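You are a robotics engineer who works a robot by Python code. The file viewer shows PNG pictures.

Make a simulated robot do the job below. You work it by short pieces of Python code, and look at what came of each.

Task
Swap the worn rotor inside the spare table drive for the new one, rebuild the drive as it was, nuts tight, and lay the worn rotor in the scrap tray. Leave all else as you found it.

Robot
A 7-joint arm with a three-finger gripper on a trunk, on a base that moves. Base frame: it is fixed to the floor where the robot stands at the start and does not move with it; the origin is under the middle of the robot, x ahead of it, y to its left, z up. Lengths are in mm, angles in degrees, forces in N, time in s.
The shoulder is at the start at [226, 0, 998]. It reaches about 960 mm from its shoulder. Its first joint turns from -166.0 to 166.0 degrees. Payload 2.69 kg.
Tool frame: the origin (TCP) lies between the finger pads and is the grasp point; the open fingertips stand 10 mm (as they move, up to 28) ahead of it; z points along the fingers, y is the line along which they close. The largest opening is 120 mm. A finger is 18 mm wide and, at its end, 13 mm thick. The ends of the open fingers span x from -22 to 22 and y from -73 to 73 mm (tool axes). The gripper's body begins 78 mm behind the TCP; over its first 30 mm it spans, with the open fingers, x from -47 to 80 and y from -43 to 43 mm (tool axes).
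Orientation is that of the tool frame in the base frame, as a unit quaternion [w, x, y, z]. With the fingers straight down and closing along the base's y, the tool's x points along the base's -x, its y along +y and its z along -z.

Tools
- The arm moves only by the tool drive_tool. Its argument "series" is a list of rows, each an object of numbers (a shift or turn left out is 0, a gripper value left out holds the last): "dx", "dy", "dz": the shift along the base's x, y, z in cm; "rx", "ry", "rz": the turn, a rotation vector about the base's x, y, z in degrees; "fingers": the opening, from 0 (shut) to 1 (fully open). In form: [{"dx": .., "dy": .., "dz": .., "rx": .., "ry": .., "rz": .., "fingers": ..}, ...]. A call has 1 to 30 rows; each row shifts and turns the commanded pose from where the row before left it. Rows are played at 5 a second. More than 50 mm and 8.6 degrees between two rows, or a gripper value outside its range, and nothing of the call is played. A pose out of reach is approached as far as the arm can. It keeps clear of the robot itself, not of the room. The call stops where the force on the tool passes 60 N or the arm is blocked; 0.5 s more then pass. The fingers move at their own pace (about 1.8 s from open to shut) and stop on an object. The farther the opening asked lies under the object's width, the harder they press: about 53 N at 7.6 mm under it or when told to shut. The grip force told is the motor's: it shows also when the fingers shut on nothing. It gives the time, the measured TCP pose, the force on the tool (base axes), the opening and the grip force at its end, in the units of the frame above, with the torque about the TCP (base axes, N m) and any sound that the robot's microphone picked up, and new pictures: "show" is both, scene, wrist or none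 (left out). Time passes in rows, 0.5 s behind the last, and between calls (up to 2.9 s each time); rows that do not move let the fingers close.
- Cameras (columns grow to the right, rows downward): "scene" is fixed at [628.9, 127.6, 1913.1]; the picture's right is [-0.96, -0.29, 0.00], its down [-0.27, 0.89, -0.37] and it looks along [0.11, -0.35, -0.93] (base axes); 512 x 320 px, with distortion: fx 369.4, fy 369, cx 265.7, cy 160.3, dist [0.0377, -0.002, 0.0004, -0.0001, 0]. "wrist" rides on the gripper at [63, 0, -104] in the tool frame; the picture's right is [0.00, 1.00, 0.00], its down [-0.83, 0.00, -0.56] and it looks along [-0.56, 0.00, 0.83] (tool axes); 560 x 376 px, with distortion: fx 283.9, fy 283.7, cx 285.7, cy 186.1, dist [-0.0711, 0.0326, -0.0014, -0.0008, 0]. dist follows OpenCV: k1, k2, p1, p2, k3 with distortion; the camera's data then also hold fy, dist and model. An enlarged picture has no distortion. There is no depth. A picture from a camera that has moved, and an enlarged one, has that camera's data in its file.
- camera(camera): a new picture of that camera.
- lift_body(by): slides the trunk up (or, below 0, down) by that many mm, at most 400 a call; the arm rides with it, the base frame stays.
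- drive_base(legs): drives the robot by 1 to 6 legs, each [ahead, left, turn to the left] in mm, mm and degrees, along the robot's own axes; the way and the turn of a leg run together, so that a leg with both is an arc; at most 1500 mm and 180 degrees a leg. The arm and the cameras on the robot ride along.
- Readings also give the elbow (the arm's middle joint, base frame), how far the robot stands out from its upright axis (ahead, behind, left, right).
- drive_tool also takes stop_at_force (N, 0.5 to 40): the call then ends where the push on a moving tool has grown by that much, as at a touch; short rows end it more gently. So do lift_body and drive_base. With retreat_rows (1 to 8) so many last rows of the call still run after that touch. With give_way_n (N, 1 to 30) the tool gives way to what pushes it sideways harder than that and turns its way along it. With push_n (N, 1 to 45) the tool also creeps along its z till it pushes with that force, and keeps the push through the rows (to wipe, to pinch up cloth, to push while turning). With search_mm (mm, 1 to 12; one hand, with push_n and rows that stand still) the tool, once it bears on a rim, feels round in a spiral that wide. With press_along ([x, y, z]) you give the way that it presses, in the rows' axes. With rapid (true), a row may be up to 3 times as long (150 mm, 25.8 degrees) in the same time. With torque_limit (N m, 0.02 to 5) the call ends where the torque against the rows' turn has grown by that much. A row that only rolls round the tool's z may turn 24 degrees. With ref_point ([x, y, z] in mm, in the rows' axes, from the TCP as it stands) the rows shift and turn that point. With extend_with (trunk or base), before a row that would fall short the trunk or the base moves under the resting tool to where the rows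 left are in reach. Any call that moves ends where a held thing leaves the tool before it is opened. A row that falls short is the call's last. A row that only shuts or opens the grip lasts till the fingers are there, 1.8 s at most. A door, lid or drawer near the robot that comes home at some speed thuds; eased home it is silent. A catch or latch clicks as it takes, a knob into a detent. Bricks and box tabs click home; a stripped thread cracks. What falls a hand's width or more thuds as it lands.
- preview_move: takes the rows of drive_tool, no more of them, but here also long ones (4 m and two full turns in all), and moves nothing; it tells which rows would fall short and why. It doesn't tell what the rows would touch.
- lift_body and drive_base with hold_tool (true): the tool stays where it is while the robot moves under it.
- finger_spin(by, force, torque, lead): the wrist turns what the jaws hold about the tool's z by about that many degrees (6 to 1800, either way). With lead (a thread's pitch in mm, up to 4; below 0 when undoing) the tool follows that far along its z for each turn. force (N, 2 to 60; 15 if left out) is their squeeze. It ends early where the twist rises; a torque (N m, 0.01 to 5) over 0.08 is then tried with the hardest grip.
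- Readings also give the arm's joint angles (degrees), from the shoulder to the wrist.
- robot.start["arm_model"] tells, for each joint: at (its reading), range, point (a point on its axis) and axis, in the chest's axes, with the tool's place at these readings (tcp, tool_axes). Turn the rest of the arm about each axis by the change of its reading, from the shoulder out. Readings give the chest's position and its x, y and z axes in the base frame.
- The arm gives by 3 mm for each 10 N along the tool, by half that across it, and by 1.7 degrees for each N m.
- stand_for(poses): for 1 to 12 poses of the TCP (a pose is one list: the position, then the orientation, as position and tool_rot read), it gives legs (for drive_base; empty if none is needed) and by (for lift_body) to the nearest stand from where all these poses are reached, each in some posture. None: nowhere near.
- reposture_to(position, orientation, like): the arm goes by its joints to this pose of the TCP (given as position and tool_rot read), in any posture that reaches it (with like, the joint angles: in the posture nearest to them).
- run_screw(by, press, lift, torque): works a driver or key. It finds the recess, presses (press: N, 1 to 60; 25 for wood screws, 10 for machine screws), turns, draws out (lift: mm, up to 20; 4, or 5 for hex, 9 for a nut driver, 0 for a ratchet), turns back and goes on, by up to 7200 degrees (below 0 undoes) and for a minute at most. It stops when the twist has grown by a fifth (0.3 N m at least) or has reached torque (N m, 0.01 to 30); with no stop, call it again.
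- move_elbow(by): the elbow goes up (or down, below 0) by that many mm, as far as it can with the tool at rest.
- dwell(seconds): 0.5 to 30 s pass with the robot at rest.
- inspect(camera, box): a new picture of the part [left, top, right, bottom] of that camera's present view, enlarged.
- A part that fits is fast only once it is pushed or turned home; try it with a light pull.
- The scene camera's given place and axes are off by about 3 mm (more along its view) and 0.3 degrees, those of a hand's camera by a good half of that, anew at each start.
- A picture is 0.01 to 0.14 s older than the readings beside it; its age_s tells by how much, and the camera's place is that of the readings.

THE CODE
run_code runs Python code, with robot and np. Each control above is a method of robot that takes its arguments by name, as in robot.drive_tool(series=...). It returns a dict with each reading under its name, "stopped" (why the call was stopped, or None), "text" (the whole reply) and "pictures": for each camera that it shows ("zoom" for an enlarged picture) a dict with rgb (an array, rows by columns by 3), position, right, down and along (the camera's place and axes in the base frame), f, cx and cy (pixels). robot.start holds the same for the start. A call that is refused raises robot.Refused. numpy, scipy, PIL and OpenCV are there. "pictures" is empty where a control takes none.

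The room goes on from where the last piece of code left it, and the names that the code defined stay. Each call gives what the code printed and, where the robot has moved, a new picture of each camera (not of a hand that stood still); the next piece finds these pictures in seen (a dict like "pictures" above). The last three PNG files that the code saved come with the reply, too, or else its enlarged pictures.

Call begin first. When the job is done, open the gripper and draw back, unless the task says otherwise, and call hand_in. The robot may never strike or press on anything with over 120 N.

Request:
begin()

```text
The code runs in /workdir/runs/start0.
time: 0.0
position: [229.8, -352.1, 1016.9]
tool_rot: [0.0, 0.0, 1.0, 0.0]
contact_force: [-0.6, 0.1, -0.5]
wrist_torque: [-0.02, 0.02, -0.05]
grip_width: 120.1
grasp_force: 0.0
joint angles: [21.3, 115.0, 61.9, 117.3, 54.4, 100.6, 31.7]
elbow: [510.9, -145.3, 1161.7]
trunk travel left (down, up): [-575.0, 38.0]
robot x, y, heading: [0.3, -0.8, 0.0]
stands out: [584.0, 306.0, 306.0, 435.0]
chest position: [126.7, 0.4, 997.6]
chest axes: [[1.0, 0.0, 0.0], [0.0, 1.0, 0.0], [0.0, 0.0, 1.0]]
at 0 s; pictures: scene, wrist
```

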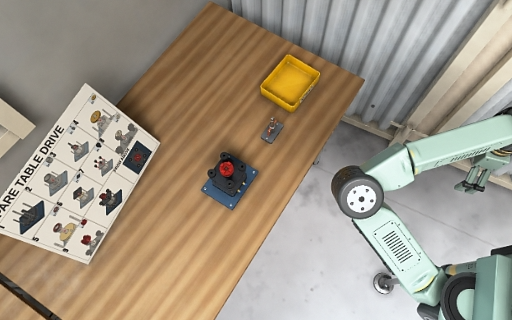

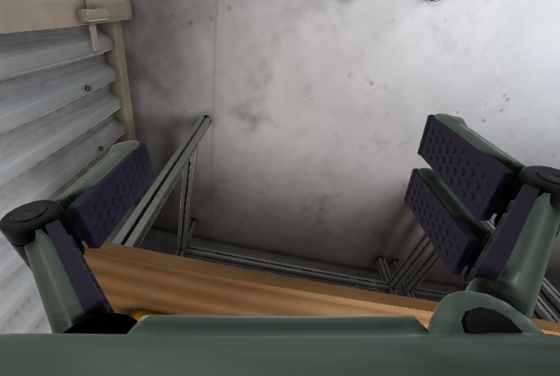

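```python
from PIL import Image
import cv2
print(robot.start.keys())
print(robot.start['arm_model'])
def save(p,name,scale=1):
    im=Image.fromarray(np.asarray(p['rgb']).astype(np.uint8))
    if scale!=1: im=im.resize((int(im.width*scale),int(im.height*scale)),Image.LANCZOS)
    im.save(name)
r=robot.inspect(camera='scene',box=[0,75,170,270]); print(r['text']); save(r['pictures']['zoom'],'a.png'); print({k:v for k,v in r['pictures']['zoom'].items() if k!='rgb'}, r['pictures']['zoom']['rgb'].shape)
r=robot.inspect(camera='scene',box=[185,140,275,220]); save(r['pictures']['zoom'],'b.png')
r=robot.inspect(camera='scene',box=[240,50,335,150]); save(r['pictures']['zoom'],'c.png')
```

```text
dict_keys(['stopped', 'text', 'time', 'position', 'tool_rot', 'contact_force', 'wrist_torque', 'grip_width', 'grasp_force', 'joint angles', 'elbow', 'trunk travel left (down, up)', 'robot x, y, heading', 'stands out', 'chest position', 'chest axes', 'pictures', 'arm_model'])
{'at': [21.27, 115.04, 61.92, 117.28, 54.41, 100.65, 31.69], 'range': [[-164.0, 164.0], [-66.0, 124.0], [-147.0, 147.0], [2.0, 147.0], [-164.0, 164.0], [-115.0, 115.0], [-172.0, 172.0]], 'point': [[100.0, 0.0, 100.0], [100.0, 0.0, 0.0], [191.2, -35.5, 45.7], [386.1, -144.8, 167.4], [308.1, -226.6, 208.9], [103.3, -353.0, 254.2], [103.3, -352.9, 184.2]], 'axis': [[0.0, 0.0, -1.0], [-0.3627, -0.9319, 0.0], [0.8443, -0.3287, 0.4232], [0.1772, -0.574, -0.7994], [-0.8364, -0.516, 0.1851], [0.525, -0.8511, -0.0004], [-0.0005, 0.0002, -1.0]], 'slides': [False, False, False, False, False, False, False], 'tcp': [103.2, -352.9, 18.8], 'tool_axes': [[-1.0, 0.0004, 0.0005], [0.0004, 1.0, 0.0002], [-0.0005, 0.0002, -1.0]]}
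1.65 times; it has an f, cx and cy of its own
{'position': array([ 628.9,  127.6, 1913.1]), 'right': array([-0.9564, -0.2921,  0.    ]), 'down': array([-0.2714,  0.8886, -0.3698]), 'along': array([ 0.108 , -0.3537, -0.9291]), 'f': 608.9, 'cx': 431.0, 'cy': 140.1, 'age_s': 0.026} (320, 512, 3)
at 0 s; pictures: a.png, b.png, c.png
```

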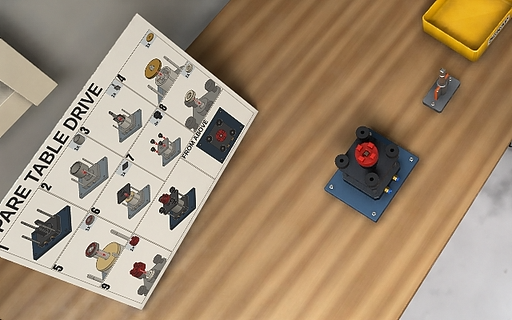

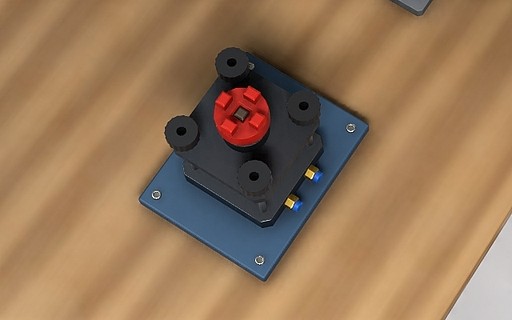

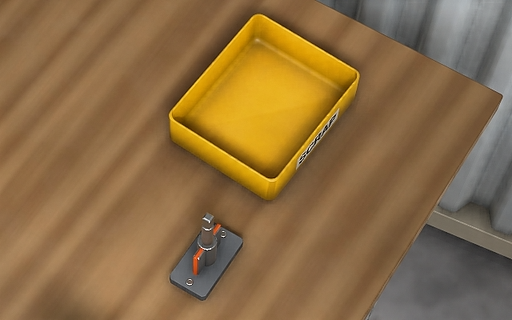

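```python
def zoom(cam,box,name=None,rot=0,scale=1):
    r=robot.inspect(camera=cam,box=box); p=r['pictures']['zoom']
    if name:
        im=Image.fromarray(np.asarray(p['rgb']).astype(np.uint8))
        if scale!=1: im=im.resize((int(im.width*scale),int(im.height*scale)),Image.LANCZOS)
        if rot: im=im.rotate(rot,expand=True,resample=Image.BICUBIC)
        im.save(name)
    return p
# mosaic at 6x of the sheet
def pix2ray(p,u,v):
    d=p['along']+p['right']*(u-p['cx'])/p['f']+p['down']*(v-p['cy'])/p.get('fy',p['f'])
    return d/np.linalg.norm(d)
tiles=[]
for y in range(75,275,45):
    for x in (0,45,90):
        tiles.append(zoom('scene',[x,y,x+85,y+53]))
print([(t['f'],t['cx'],t['cy']) for t in tiles])
```

```text
[(2242.0, 1587.5, 512.9), (2235.0, 1322.7, 513.3), (2231.6, 1054.9, 514.0), (2249.0, 1592.5, 243.3), (2242.0, 1326.5, 243.5), (2235.0, 1056.6, 243.3), (2249.0, 1592.5, -27.9), (2238.6, 1324.6, -27.9), (2235.0, 1056.4, -28.3), (2235.0, 1582.6, -294.9), (2235.0, 1321.7, -296.8), (2231.6, 1054.4, -297.9), (2235.0, 1581.9, -561.5), (2235.0, 1319.5, -564.4), (2238.6, 1054.9, -568.3)]
at 0 s; pictures: 017_zoom.png, 018_zoom.png, 019_zoom.png
```

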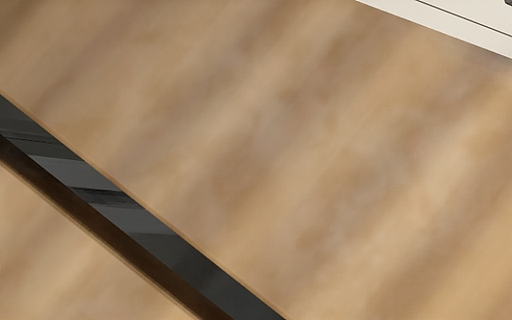

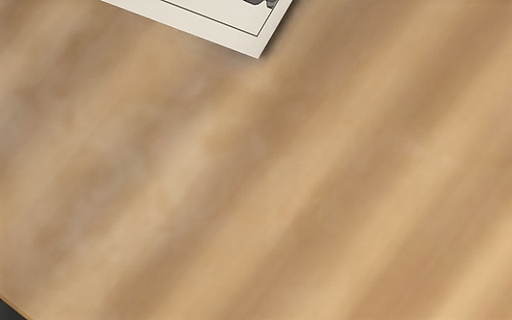

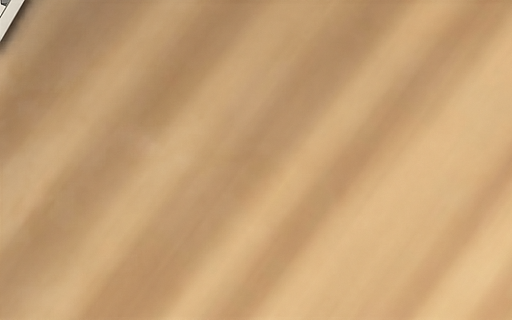

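```python
F=2240.; CX=1600; CY=520
M=np.zeros((1300,1100,3),np.uint8)
for t in tiles:
    s=F/t['f']
    A=np.array([[s,0,CX-s*t['cx']],[0,s,CY-s*t['cy']]])
    w=cv2.warpAffine(t['rgb'].astype(np.uint8),A,(1100,1300),flags=cv2.INTER_CUBIC)
    m=cv2.warpAffine(np.ones(t['rgb'].shape[:2],np.uint8),A,(1100,1300),flags=cv2.INTER_NEAREST)
    m=cv2.erode(m,np.ones((5,5),np.uint8))
    M[m>0]=w[m>0]
Image.fromarray(M).save('m.png')
```

```text
at 0 s; pictures: m.png
```

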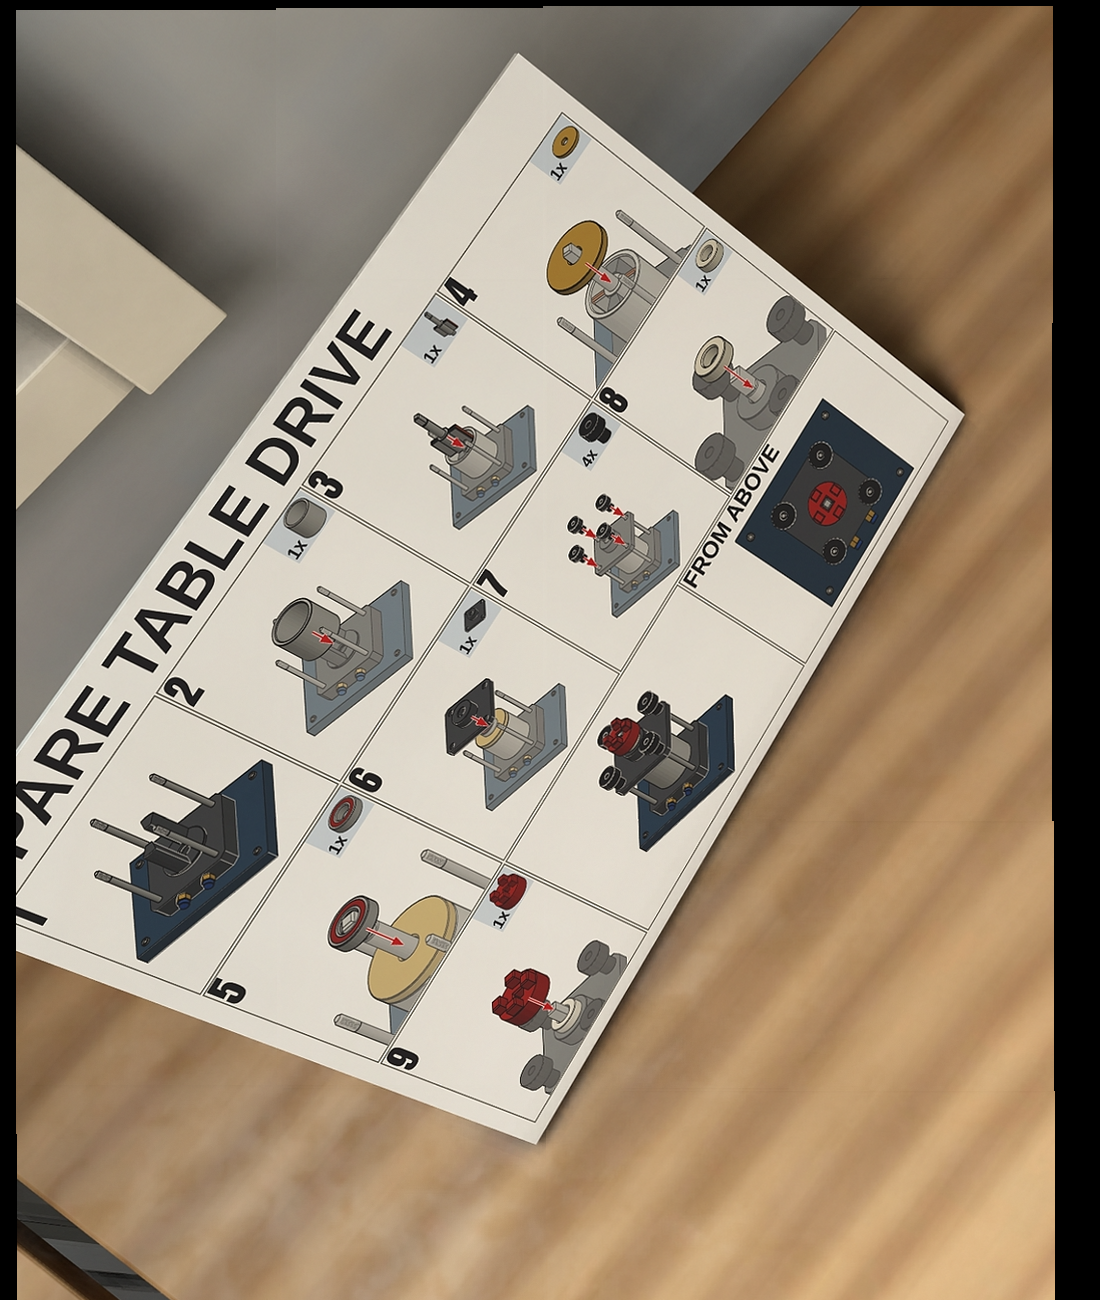

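```python
# corners: TR (517,53), BR (965,413), BL (537,1143), TL intersect
def inter(a,b,c,d):
    l1=np.cross([*a,1],[*b,1]); l2=np.cross([*c,1],[*d,1]); p=np.cross(l1,l2); return p[:2]/p[2]
TL=inter((517,53),(16,748),(537,1143),(16,952)); print(TL)
H=cv2.getPerspectiveTransform(np.float32([TL,(517,53),(965,413),(537,1143)]),np.float32([(0,0),(2000,0),(2000,1500),(0,1500)]))
R_=cv2.warpPerspective(M,H,(2000,1500),flags=cv2.INTER_CUBIC)
Image.fromarray(R_[150:1100,:1050]).save('a.png');Image.fromarray(R_[150:1100,950:]).save('b.png');Image.fromarray(R_[1000:]).save('c.png')
```

```text
[-100.3169778   909.35788338]
at 0 s; pictures: a.png, b.png, c.png
```

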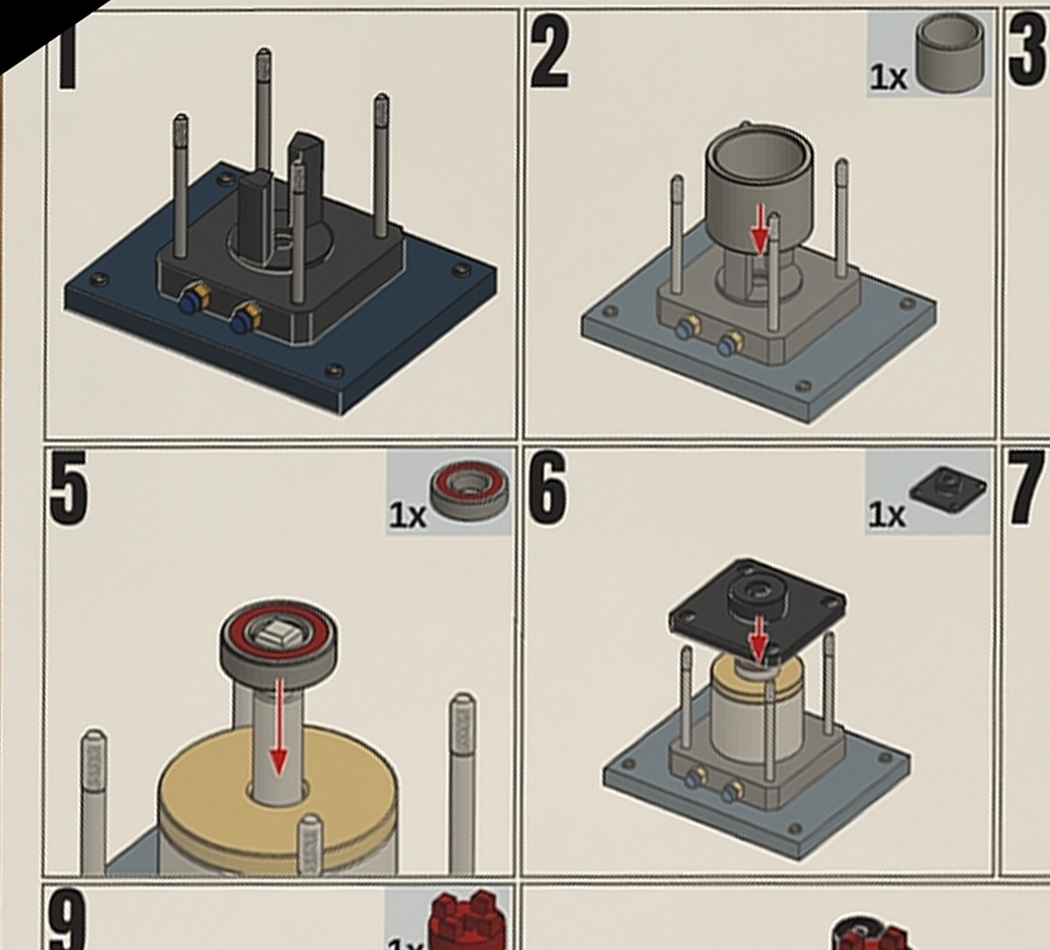

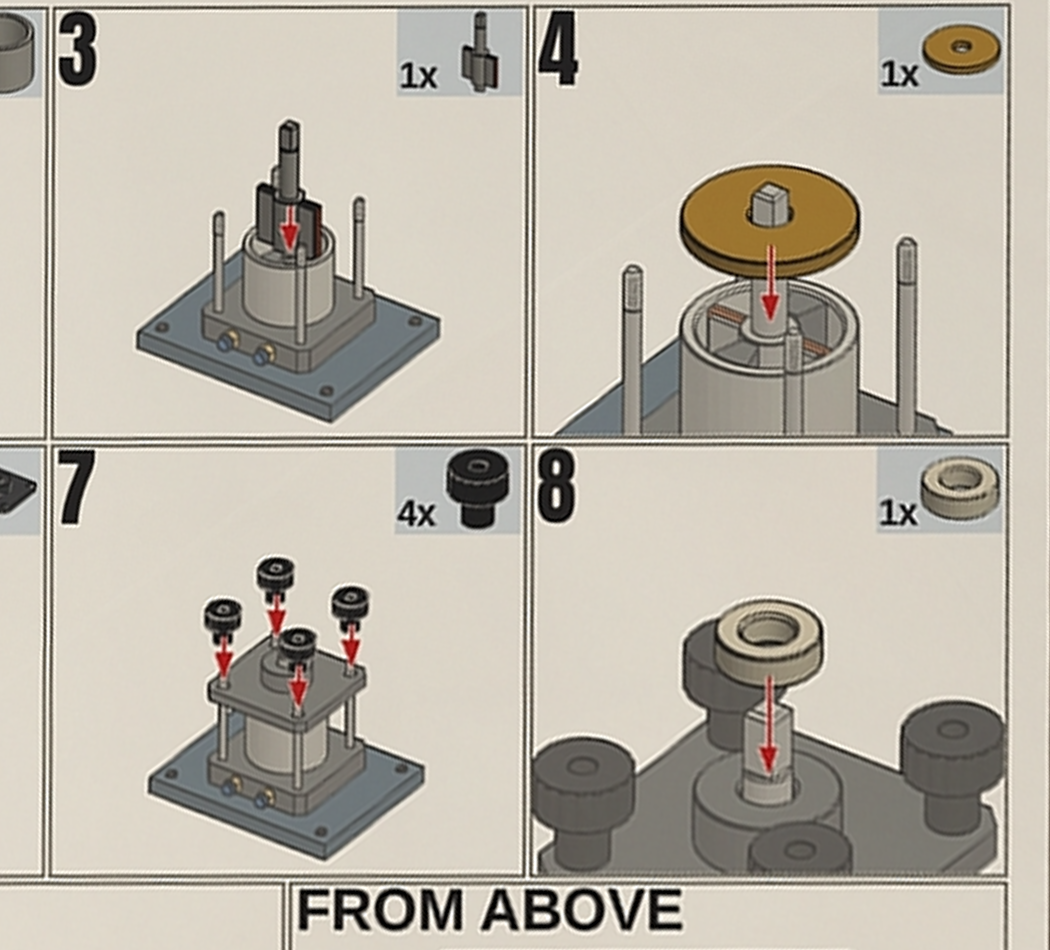

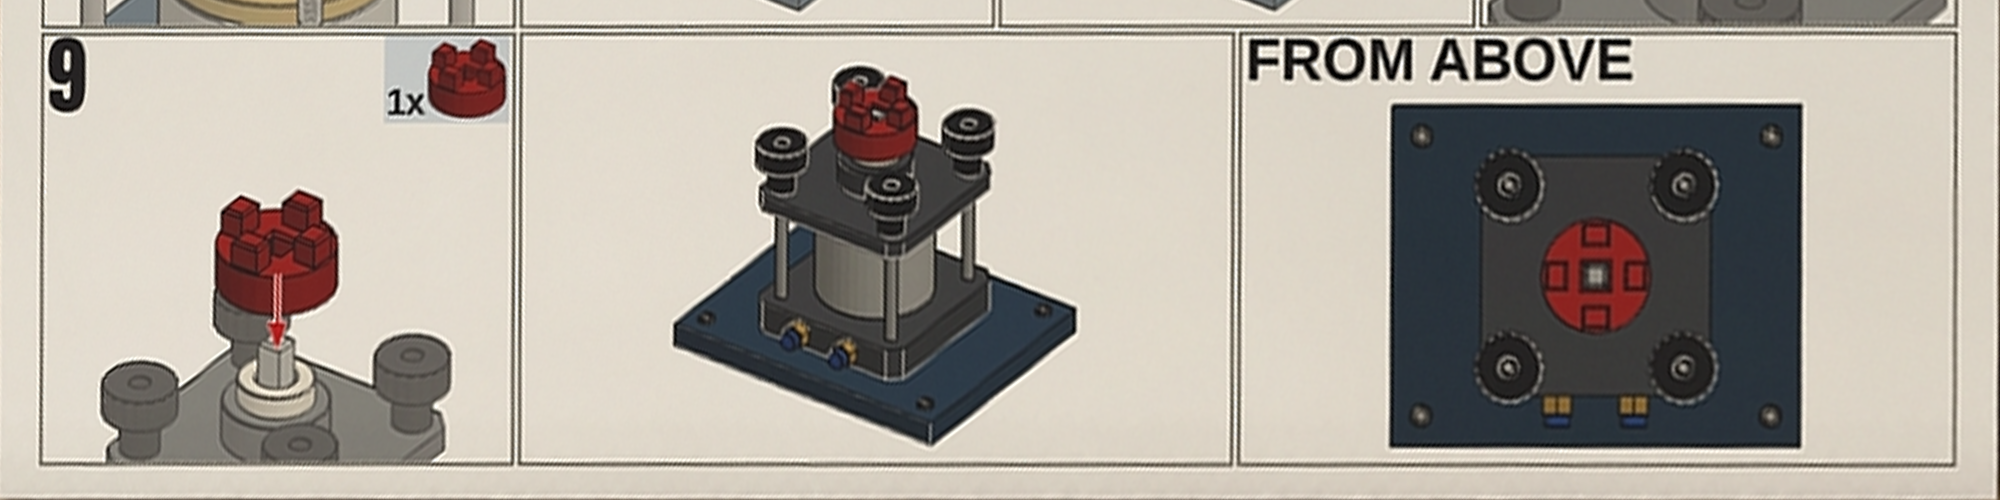

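```python
from scipy.spatial.transform import Rotation as Rot
np.set_printoptions(precision=2,suppress=True,linewidth=160)
S0=robot.start['pictures']['scene']; W0=robot.start['pictures']['wrist']
print({k:v for k,v in W0.items() if k!='rgb'})
def ray(p,u,v):
    x=(u-p['cx'])/p['f']; y=(v-p['cy'])/p.get('fy',p['f'])
    if p.get('dist') is not None:
        K=np.array([[p['f'],0,p['cx']],[0,p.get('fy',p['f']),p['cy']],[0,0,1.]])
        x,y=cv2.undistortPoints(np.array([[[u,v]]],float),K,np.array(p['dist'],float))[0,0]
    d=np.array(p['along'])+np.array(p['right'])*x+np.array(p['down'])*y
    return d/np.linalg.norm(d)
def onz(p,u,v,z):
    d=ray(p,u,v); o=np.array(p['position']); return o+d*(z-o[2])/d[2]
def proj(p,P):
    P=np.atleast_2d(P)-np.array(p['position'])
    c=np.stack([P@p['right'],P@p['down'],P@p['along']],1)
    x=c[:,0]/c[:,2]; y=c[:,1]/c[:,2]
    if p.get('dist') is not None:
        k1,k2,p1,p2,k3=p['dist']; r2=x*x+y*y; k=1+k1*r2+k2*r2**2+k3*r2**3
        x,y=x*k+2*p1*x*y+p2*(r2+2*x*x), y*k+p1*(r2+2*y*y)+2*p2*x*y
    return np.stack([p['cx']+p['f']*x,p['cy']+p.get('fy',p['f'])*y],1)
def tri(obs):
    A=np.zeros((3,3)); b=np.zeros(3)
    for p,u,v in obs:
        d=ray(p,u,v); Q=np.eye(3)-np.outer(d,d); A+=Q; b+=Q@np.array(p['position'])
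    X=np.linalg.solve(A,b)
    res=[np.linalg.norm(np.cross(ray(p,u,v),X-np.array(p['position']))) for p,u,v in obs]
    return X,np.array(res)
for z in (700,750,800,850):
    print(z,[onz(S0,*uv,z) for uv in [(365,80),(215,319),(211,2),(229,184),(272,131),(290,88),(160,142),(88,264)]])
```

```text
{'position': array([ 165. , -353.4, 1121.7]), 'right': array([-0.01,  1.  ,  0.  ]), 'down': array([0.83, 0.  , 0.56]), 'along': array([ 0.56,  0.  , -0.83]), 'f': 283.9, 'cx': 285.7, 'cy': 186.1, 'fy': 283.7, 'dist': array([-0.07,  0.03, -0.  , -0.  ,  0.  ]), 'model': 'radial', 'age_s': 0.039}
700 [array([ 501.44, -764.77,  700.  ]), array([765.55, 200.37, 700.  ]), array([1201.5 , -956.14,  700.  ]), array([ 865.12, -213.18,  700.  ]), array([ 781.58, -451.12,  700.  ]), array([ 768.06, -646.59,  700.  ]), array([1153.96, -291.07,  700.  ]), array([1201.97,  165.18,  700.  ])]
750 [array([ 506.69, -727.99,  750.  ]), array([759.92, 197.37, 750.  ]), array([1177.9 , -911.47,  750.  ]), array([ 855.38, -199.13,  750.  ]), array([ 775.28, -427.27,  750.  ]), array([ 762.32, -614.68,  750.  ]), array([1132.32, -273.82,  750.  ]), array([1178.35,  163.63,  750.  ])]
800 [array([ 511.95, -691.21,  800.  ]), array([754.28, 194.37, 800.  ]), array([1154.3, -866.8,  800. ]), array([ 845.65, -185.08,  800.  ]), array([ 768.99, -403.41,  800.  ]), array([ 756.58, -582.77,  800.  ]), array([1110.68, -256.56,  800.  ]), array([1154.73,  162.08,  800.  ])]
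850 [array([ 517.2 , -654.43,  850.  ]), array([748.65, 191.37, 850.  ]), array([1130.7 , -822.14,  850.  ]), array([ 835.91, -171.04,  850.  ]), array([ 762.7 , -379.56,  850.  ]), array([ 750.85, -550.86,  850.  ]), array([1089.04, -239.31,  850.  ]), array([1131.11,  160.53,  850.  ])]
at 0 s; pictures: none, as the robot has not moved
```

```python
ST={'r':robot.start}
def q2R(q): return Rot.from_quat([q[1],q[2],q[3],q[0]])
def R2q(R): x,y,z,w=R.as_quat(); return [float(w),float(x),float(y),float(z)]
RD=q2R([0,0,1,0])
def down(yaw=0): return Rot.from_euler('z',yaw,degrees=True)*RD
def cur(): r=ST['r']; return np.array(r['position'],float), q2R(r['tool_rot'])
def yaw_of(R):
    m=(R*RD.inv()).as_matrix(); return np.degrees(np.arctan2(m[1,0],m[0,0]))
def rep(r,tag=''):
    ST['r']=r
    R=q2R(r['tool_rot']); z=R.as_matrix()[:,2]
    print(tag,'t',r['time'],'p',np.array(r['position']),'yaw %.1f'%yaw_of(R),'tilt',np.degrees(z[:2]),'F',np.array(r['contact_force']),'T',np.array(r['wrist_torque']),'w',r['grip_width'],'g',r['grasp_force'],'stop',r['stopped'])
    for l in r['text'].split('\n'):
        k=l.split(':')[0]
        if k not in ('time','position','tool_rot','contact_force','wrist_torque','grip_width','grasp_force','joint angles','elbow','trunk travel left (down, up)','robot x, y, heading','stands out','chest position','chest axes') and l.strip(): print('    >',l)
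    return r
def rows_to(p0,R0,p1,R1,step=40,rstep=8,fingers=None,nmin=1):
    d=np.array(p1,float)-p0; rv=np.degrees((R1*R0.inv()).as_rotvec())
    n=int(max(nmin,np.ceil(np.linalg.norm(d)/step),np.ceil(np.linalg.norm(rv)/rstep)))
    row=dict(dx=d[0]/n/10,dy=d[1]/n/10,dz=d[2]/n/10,rx=rv[0]/n,ry=rv[1]/n,rz=rv[2]/n)
    row={k:float(v) for k,v in row.items()}
    if fingers is not None: row['fingers']=float(fingers)
    return [dict(row) for _ in range(n)]
p0,R0=cur()
rows=rows_to(p0,R0,[420,-330,1100],down(0))+rows_to(np.array([420,-330,1100.]),down(0),[620,-130,1100],down(-15))
r=robot.preview_move(series=rows); print(r['text'])
```

```text
every row is in reach
at 0 s; pictures: scene, wrist
```

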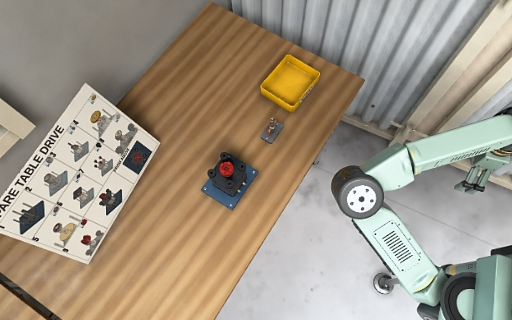

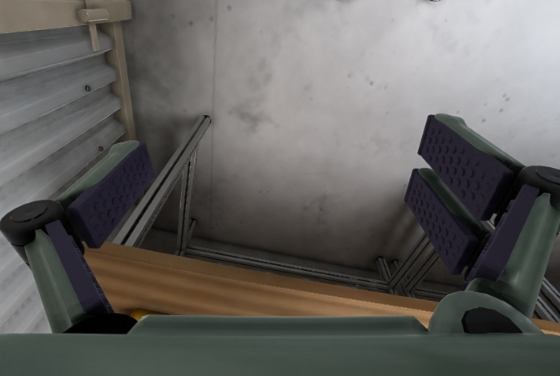

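```python
for z in (700,750,800,850,900):
    a,b=onz(S0,365,80,z),onz(S0,215,319,z); n=np.cross(b-a,[0,0,1]); n/=np.linalg.norm(n)
    print(z,[(onz(W0,*uv,z)-a)@n for uv in [(110,244),(250,267),(420,298)]])
r=rep(robot.drive_tool(series=rows,show='both')); print(r['text'])
```

```text
700 [np.float64(84.27456372908732), np.float64(71.04001338329869), np.float64(77.12443698588254)]
750 [np.float64(27.573005364051102), np.float64(15.907645241856146), np.float64(21.270652718926097)]
800 [np.float64(-29.128553000985185), np.float64(-39.22472289958666), np.float64(-34.583131548030465)]
850 [np.float64(-85.83011136602143), np.float64(-94.35709104102922), np.float64(-90.43691581498697)]
900 [np.float64(-142.53166973105763), np.float64(-149.48945918247185), np.float64(-146.2907000819434)]
 t 3.5 p [ 619.9 -128.8 1103.3] yaw -14.7 tilt [-0.21  0.14] F [ 0.  -0.1  0. ] T [ 0.    0.01 -0.02] w 120.1 g 0.0 stop None
    > joints allow a turn about the tool's z of: [50.0, -300.0]
time: 3.5
position: [619.9, -128.8, 1103.3]
tool_rot: [-0.002, 0.128, 0.992, 0.001]
contact_force: [0.0, -0.1, 0.0]
wrist_torque: [0.0, 0.01, -0.02]
grip_width: 120.1
grasp_force: 0.0
joint angles: [-36.4, 114.7, 58.4, 95.6, 59.0, 115.9, 121.2]
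elbow: [498.3, 163.1, 1166.2]
joints allow a turn about the tool's z of: [50.0, -300.0]
trunk travel left (down, up): [-575.0, 38.0]
robot x, y, heading: [0.3, -0.8, 0.0]
stands out: [669.0, 306.0, 306.0, 306.0]
chest position: [126.6, 0.3, 997.6]
chest axes: [[1.0, 0.0, 0.0001], [0.0, 1.0, 0.0], [-0.0001, 0.0, 1.0]]
at 3 s; pictures: scene, wrist
```

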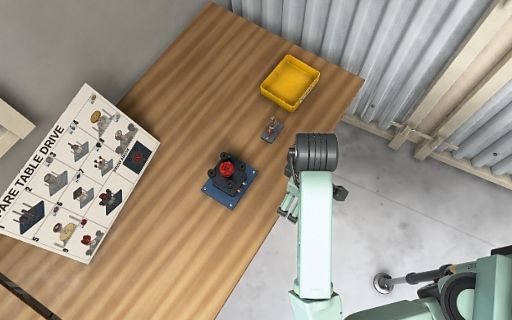

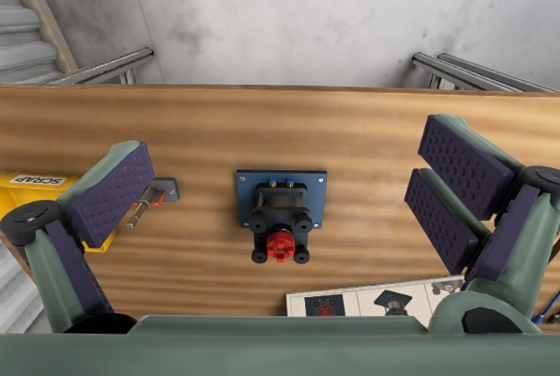

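```python
Z1=zoom('wrist',[205,165,355,270],'a.png',scale=2)
Z2=zoom('wrist',[110,165,215,235],'b.png',scale=2)
Z3=zoom('wrist',[440,240,560,330],'c.png')
```

```text
at 3 s; pictures: a.png, b.png, c.png
```

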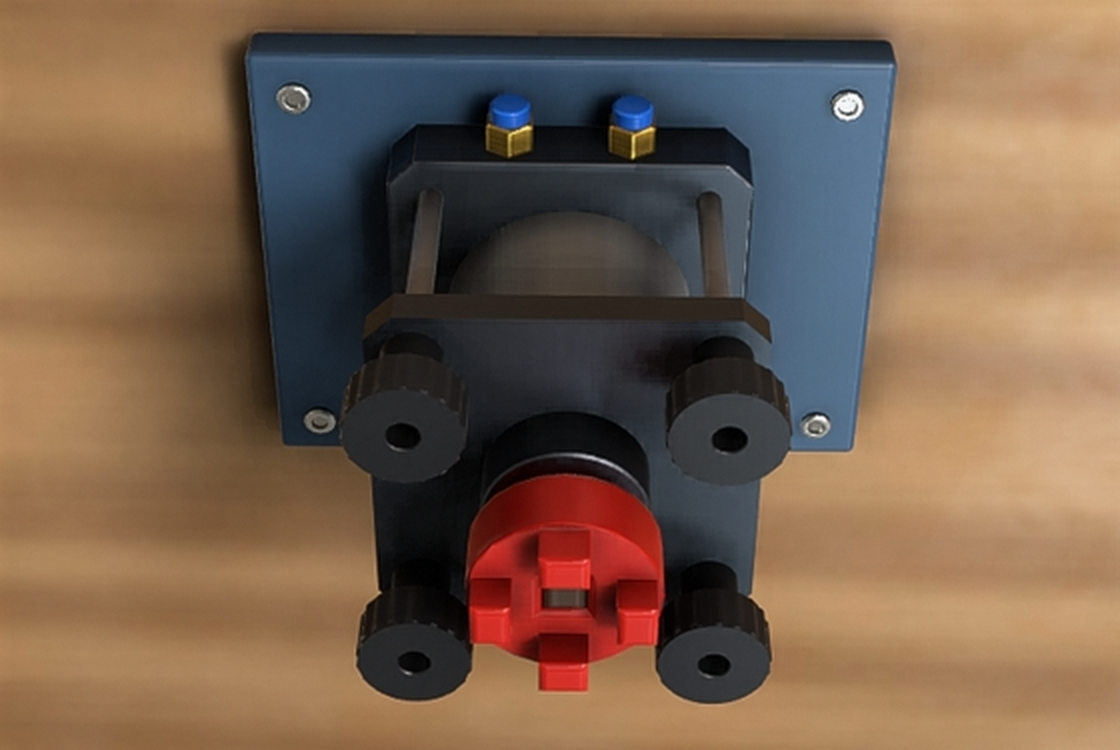

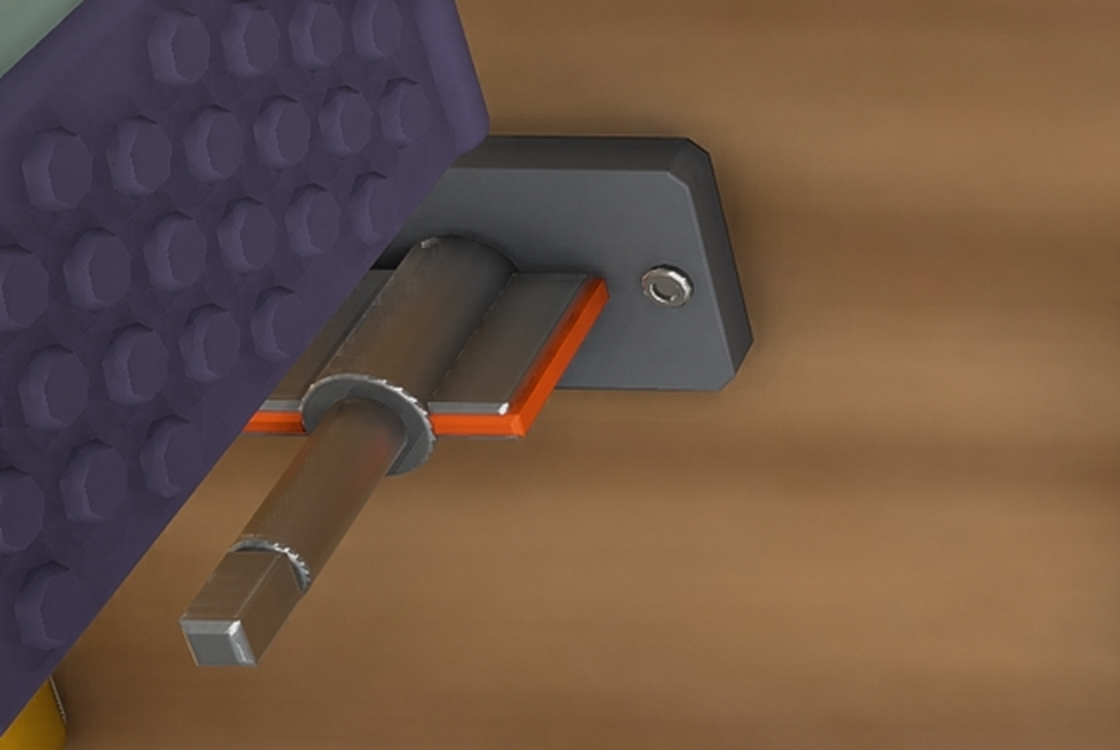

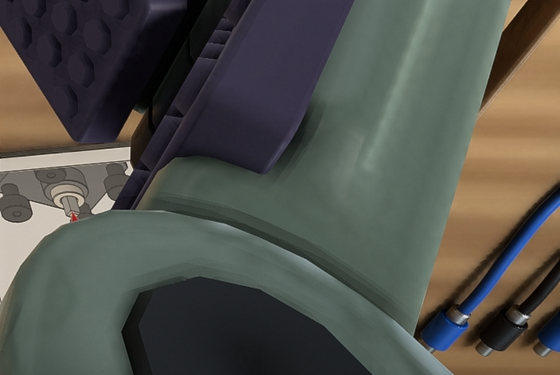

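```python
ZS=zoom('scene',[185,140,275,220],'a.png',scale=2)
ZS2=zoom('scene',[240,105,325,158],'b.png',scale=2)
nS={'nR':(303,105),'nL':(254,176),'fR':(232,62),'fL':(180,132),'sNR':(351,128),'sNL':(259,260),'sFL':(156,195)}
nW={'nR':(402,436),'nL':(731,439),'fR':(414,662),'fL':(714,664),'sNR':(293,99),'sNL':(848,106),'sFL':(816,426)}
for k in nS: print(k,*tri([(ZS,*nS[k]),(Z1,nW[k][0]/2,nW[k][1]/2)]))
```

```text
nR [ 807.28 -219.16  904.2 ] [0.78 0.78]
nL [ 823.5  -156.25  905.51] [0.21 0.21]
fR [ 867.6  -235.33  906.52] [0.82 0.82]
fL [ 885.93 -173.1   905.03] [0.91 0.91]
sNR [ 781.96 -245.92  805.79] [1.2 1.2]
sNL [ 816.83 -121.01  805.89] [0. 0.]
sFL [ 910.49 -146.82  808.33] [0.52 0.52]
at 3 s; pictures: a.png, b.png
```

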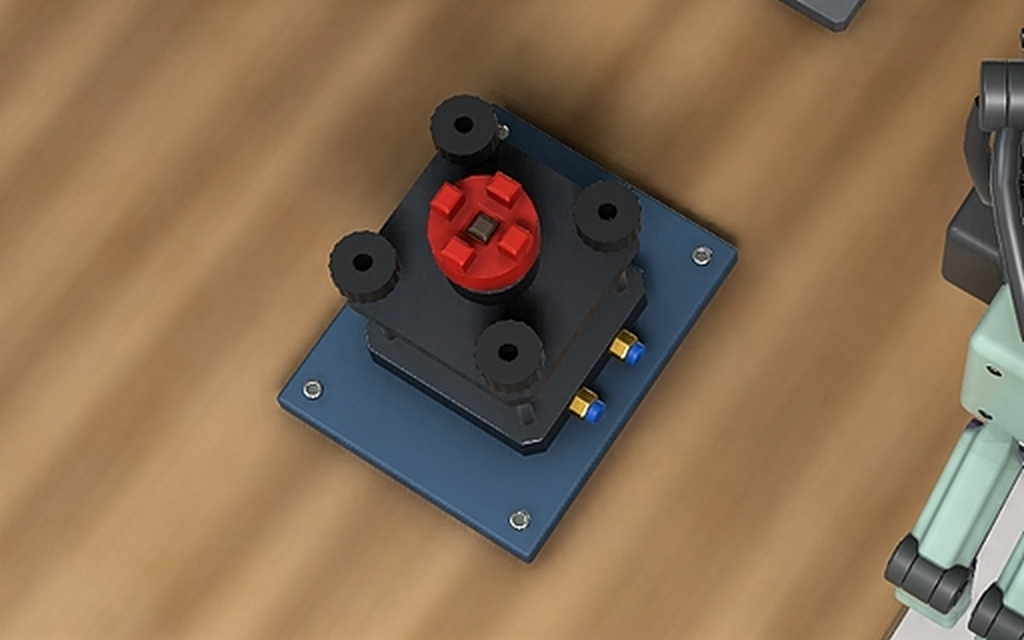

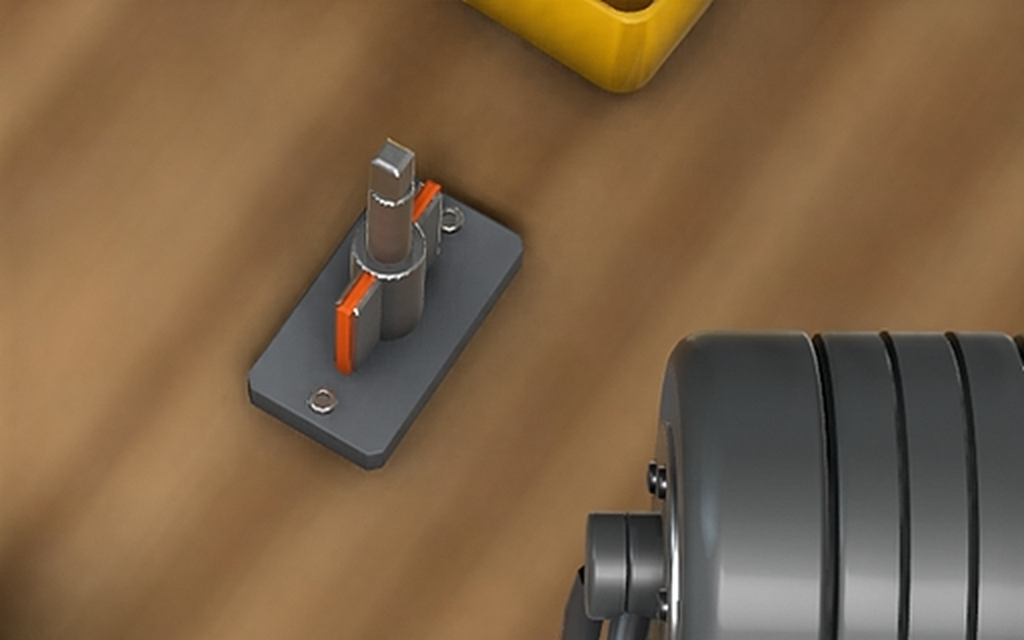

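```python
r=rep(robot.drive_base(legs=[[0,0,-15.3],[187,5,0]])); print(r['text'])
```

```text
t 6.2 p [ 739.5 -332.1 1102.1] yaw -30.1 tilt [-0.05  0.25] F [ 0.5  0.4 -0.5] T [0.   0.02 0.  ] w 120.1 g 0.0 stop None
time: 6.2
position: [739.5, -332.1, 1102.1]
tool_rot: [-0.001, 0.26, 0.966, 0.002]
contact_force: [0.5, 0.4, -0.5]
wrist_torque: [0.0, 0.02, 0.0]
grip_width: 120.1
grasp_force: 0.0
joint angles: [-36.3, 114.8, 58.4, 95.6, 59.1, 115.8, 121.1]
elbow: [703.8, -19.0, 1164.4]
trunk travel left (down, up): [-575.0, 38.0]
robot x, y, heading: [174.1, -40.4, -15.5]
stands out: [669.0, 306.0, 306.0, 306.0]
chest position: [299.5, -76.0, 998.0]
chest axes: [[0.9637, -0.2669, -0.0002], [0.2669, 0.9637, 0.0], [0.0002, -0.0001, 1.0]]
at 6 s; pictures: scene, wrist
```

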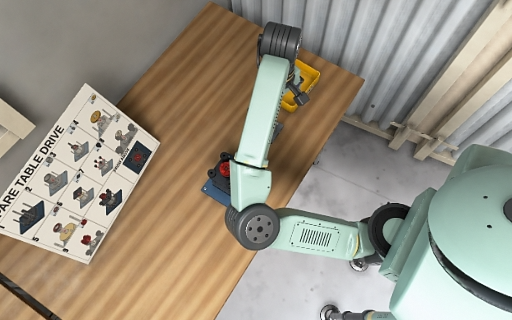

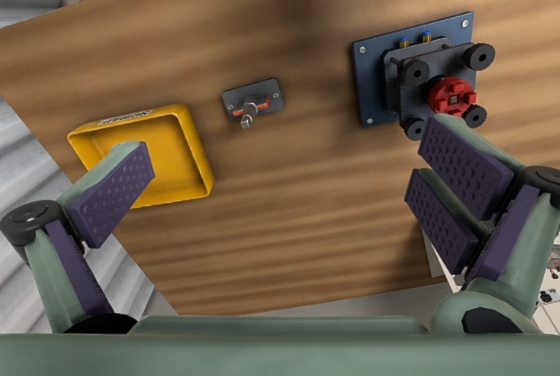

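```python
YW=-15.3
U=np.array([np.cos(np.radians(YW)),np.sin(np.radians(YW)),0]); V=np.array([-U[1],U[0],0]); Zv=np.array([0,0,1.])
C0=np.array([846.,-196,0])
def T(u,v,z): return C0+U*u+V*v+Zv*z
def uv(P): d=np.array(P)-C0; return np.array([d@U,d@V,d[2]])
def mv(p=None,R=None,fingers=None,step=40,rstep=8,hold=0,tag='',quiet=False,**kw):
    p0,R0=cur()
    if p is None: p=p0
    if R is None: R=R0
    rows=rows_to(p0,R0,p,R,step,rstep,fingers)+[{'dx':0.} for _ in range(hold)]
    for i in range(0,len(rows),30):
        r=robot.drive_tool(series=rows[i:i+30],**kw); ST['r']=r
        if r['stopped']: break
    if not quiet or r['stopped']: rep(r,tag)
    return r
def err(p,R):
    p0,R0=cur(); return np.array(p)-p0, np.degrees((R*R0.inv()).as_rotvec())
tp=T(-20,0,1010)
r=mv(tp,down(YW)); print(err(tp,down(YW)), r['joint angles'])
r=rep(robot.drive_tool(series=[{'dx':0}]*2)); print(err(tp,down(YW)))
r=mv(tp,down(YW)); print(err(tp,down(YW)))
r=mv(tp,down(YW)); print(err(tp,down(YW)))
print(r['text'])
```

```text
t 7.6 p [ 826.7 -190.8 1010.7] yaw -15.3 tilt [-0.02 -0.11] F [-0.4 -1.4  0.9] T [ 0.01 -0.01 -0.03] w 120.1 g 0.1 stop None
    > joints allow a turn about the tool's z of: [40.0, -310.0]
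(array([ 0.01,  0.08, -0.7 ]), array([ 0.11, -0.02, -0.01])) [-59.6, 108.9, 67.0, 102.6, 65.5, 106.7, 129.3]
 t 8.1 p [ 827.  -190.9 1010.3] yaw -15.4 tilt [0.24 0.08] F [ 0.2 -0.4 -0.6] T [0.01 0.02 0.02] w 120.1 g 0.1 stop None
    > mean force: [-0.08, 0.04, 0.0]
    > joints allow a turn about the tool's z of: [40.0, -310.0]
(array([-0.29,  0.18, -0.3 ]), array([-0.08,  0.24,  0.1 ]))
 t 8.6 p [ 826.5 -189.7 1010.3] yaw -15.3 tilt [-0.23  0.03] F [ 0.8  0.4 -0.4] T [0.   0.01 0.01] w 120.1 g 0.1 stop None
    > joints allow a turn about the tool's z of: [40.0, -310.0]
(array([ 0.21, -1.02, -0.3 ]), array([-0.03, -0.23, -0.01]))
 t 9.1 p [ 827.3 -192.4 1007.7] yaw -15.3 tilt [-0.23  0.03] F [ 0.7 -0.6 -0.7] T [ 0.01 -0.05 -0.04] w 120.1 g 0.0 stop None
    > joints allow a turn about the tool's z of: [40.0, -310.0]
(array([-0.59,  1.68,  2.3 ]), array([-0.03, -0.23, -0.01]))
time: 9.1
position: [827.3, -192.4, 1007.7]
tool_rot: [-0.002, 0.133, 0.991, 0.0]
contact_force: [0.7, -0.6, -0.7]
wrist_torque: [0.01, -0.05, -0.04]
grip_width: 120.1
grasp_force: 0.0
joint angles: [-59.3, 108.9, 67.2, 102.6, 65.3, 106.7, 129.1]
elbow: [660.3, 104.0, 1129.4]
joints allow a turn about the tool's z of: [40.0, -310.0]
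trunk travel left (down, up): [-575.0, 38.0]
robot x, y, heading: [174.6, -40.6, -15.5]
stands out: [717.0, 306.0, 341.0, 306.0]
chest position: [300.0, -76.1, 998.3]
chest axes: [[0.9637, -0.267, 0.0], [0.267, 0.9637, 0.0], [0.0, 0.0, 1.0]]
at 9 s; pictures: scene, wrist
```

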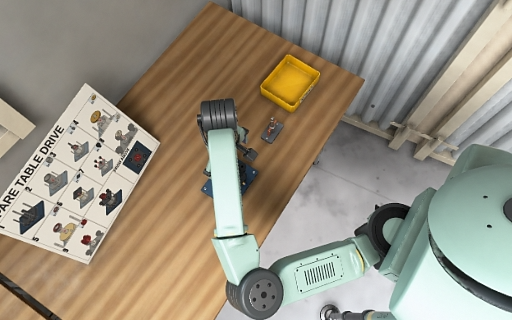

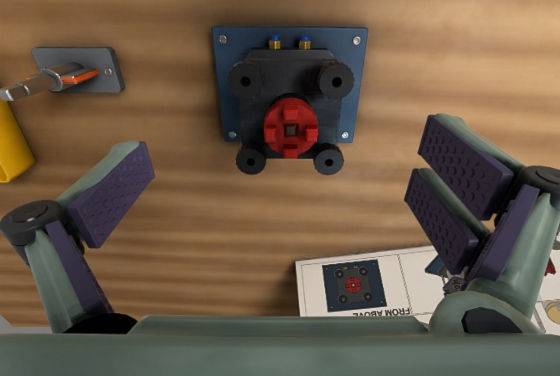

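```python
def gray(p): return cv2.cvtColor(np.asarray(p['rgb']).astype(np.uint8),cv2.COLOR_RGB2GRAY).astype(np.float32)
BX=[200,20,380,180]
ref=zoom('wrist',BX); print(ref['f'],ref['position'])
def shift(a,b):
    Wm=np.eye(2,3,dtype=np.float32)
    ga=cv2.GaussianBlur(gray(a),(0,0),1.2); gb=cv2.GaussianBlur(gray(b),(0,0),1.2)
    s,_=cv2.phaseCorrelate(ga,gb); Wm[:,2]=s
    _,Wm=cv2.findTransformECC(ga,gb,Wm,cv2.MOTION_AFFINE,(3,100,1e-6),None,1)
    c=np.array([280,188,1.]); sh=Wm@c-c[:2]
    return sh*230/a['f'], (np.sqrt(np.linalg.det(Wm[:,:2]))-1)*230
for i in range(8):
    d=[(1,0,0),(0,1,0),(0,0,1),(0,0,0)][i%4]
    r=robot.drive_tool(series=[dict(dx=d[0],dy=d[1],dz=d[2])]+[{'dx':0}])
    r=robot.drive_tool(series=[dict(dx=-d[0],dy=-d[1],dz=-d[2])]+[{'dx':0}]*2); ST['r']=r
    z=zoom('wrist',BX)
    print(d,r['position'],r['tool_rot'],r['joint angles'],z['position'],shift(ref,z))
```

```text
649.0 [ 765.3 -177.4 1114.2]
(1, 0, 0) [826.5, -191.8, 1008.7] [0.0, 0.133, 0.991, -0.001] [-59.5, 108.6, 67.1, 102.8, 65.6, 106.7, 129.1] [ 764.2 -175.  1112.1] (array([-1.26, -0.25]), np.float32(1.332165))
(0, 1, 0) [827.1, -192.6, 1008.9] [-0.001, 0.134, 0.991, -0.001] [-59.3, 108.6, 67.2, 102.5, 65.7, 106.8, 129.2] [ 766.9 -175.2 1113.5] (array([-0.95, -1.1 ]), np.float32(1.3263524))
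(0, 0, 1) [825.9, -191.9, 1009.8] [-0.001, 0.133, 0.991, -0.001] [-59.7, 109.1, 67.4, 102.8, 65.2, 106.2, 129.3] [ 766.3 -176.2 1114.7] (array([-0.72, -0.33]), np.float32(-0.026691556))
(0, 0, 0) [826.1, -191.9, 1009.4] [-0.001, 0.134, 0.991, -0.001] [-59.7, 109.1, 67.5, 102.8, 65.3, 106.2, 129.3] [ 766.5 -176.2 1114.3] (array([-0.82, -0.43]), np.float32(0.45272827))
(1, 0, 0) [825.5, -194.0, 1009.1] [0.0, 0.134, 0.991, -0.001] [-59.5, 109.1, 67.4, 103.0, 65.3, 106.2, 129.0] [ 764.8 -176.8 1113.7] (array([ 0.8 , -0.05]), np.float32(0.26916385))
(0, 1, 0) [827.9, -191.5, 1008.3] [-0.001, 0.133, 0.991, -0.001] [-59.5, 108.8, 67.6, 102.8, 65.6, 106.3, 129.3] [ 767.5 -176.8 1112. ] (array([-1.27, -0.9 ]), np.float32(2.130965))
(0, 0, 1) [827.9, -192.4, 1008.9] [-0.001, 0.134, 0.991, -0.001] [-59.5, 108.8, 67.4, 102.6, 65.6, 106.5, 129.3] [ 767.4 -176.3 1113.2] (array([-1.34, -1.45]), np.float32(1.4376426))
(0, 0, 0) [827.7, -192.5, 1009.1] [-0.001, 0.134, 0.991, -0.001] [-59.5, 108.8, 67.4, 102.6, 65.6, 106.5, 129.3] [ 767.3 -176.4 1113.4] (array([-1.23, -1.44]), np.float32(1.2294018))
at 20 s; pictures: scene, wrist, 054_zoom.png, 057_zoom.png, 060_zoom.png
```

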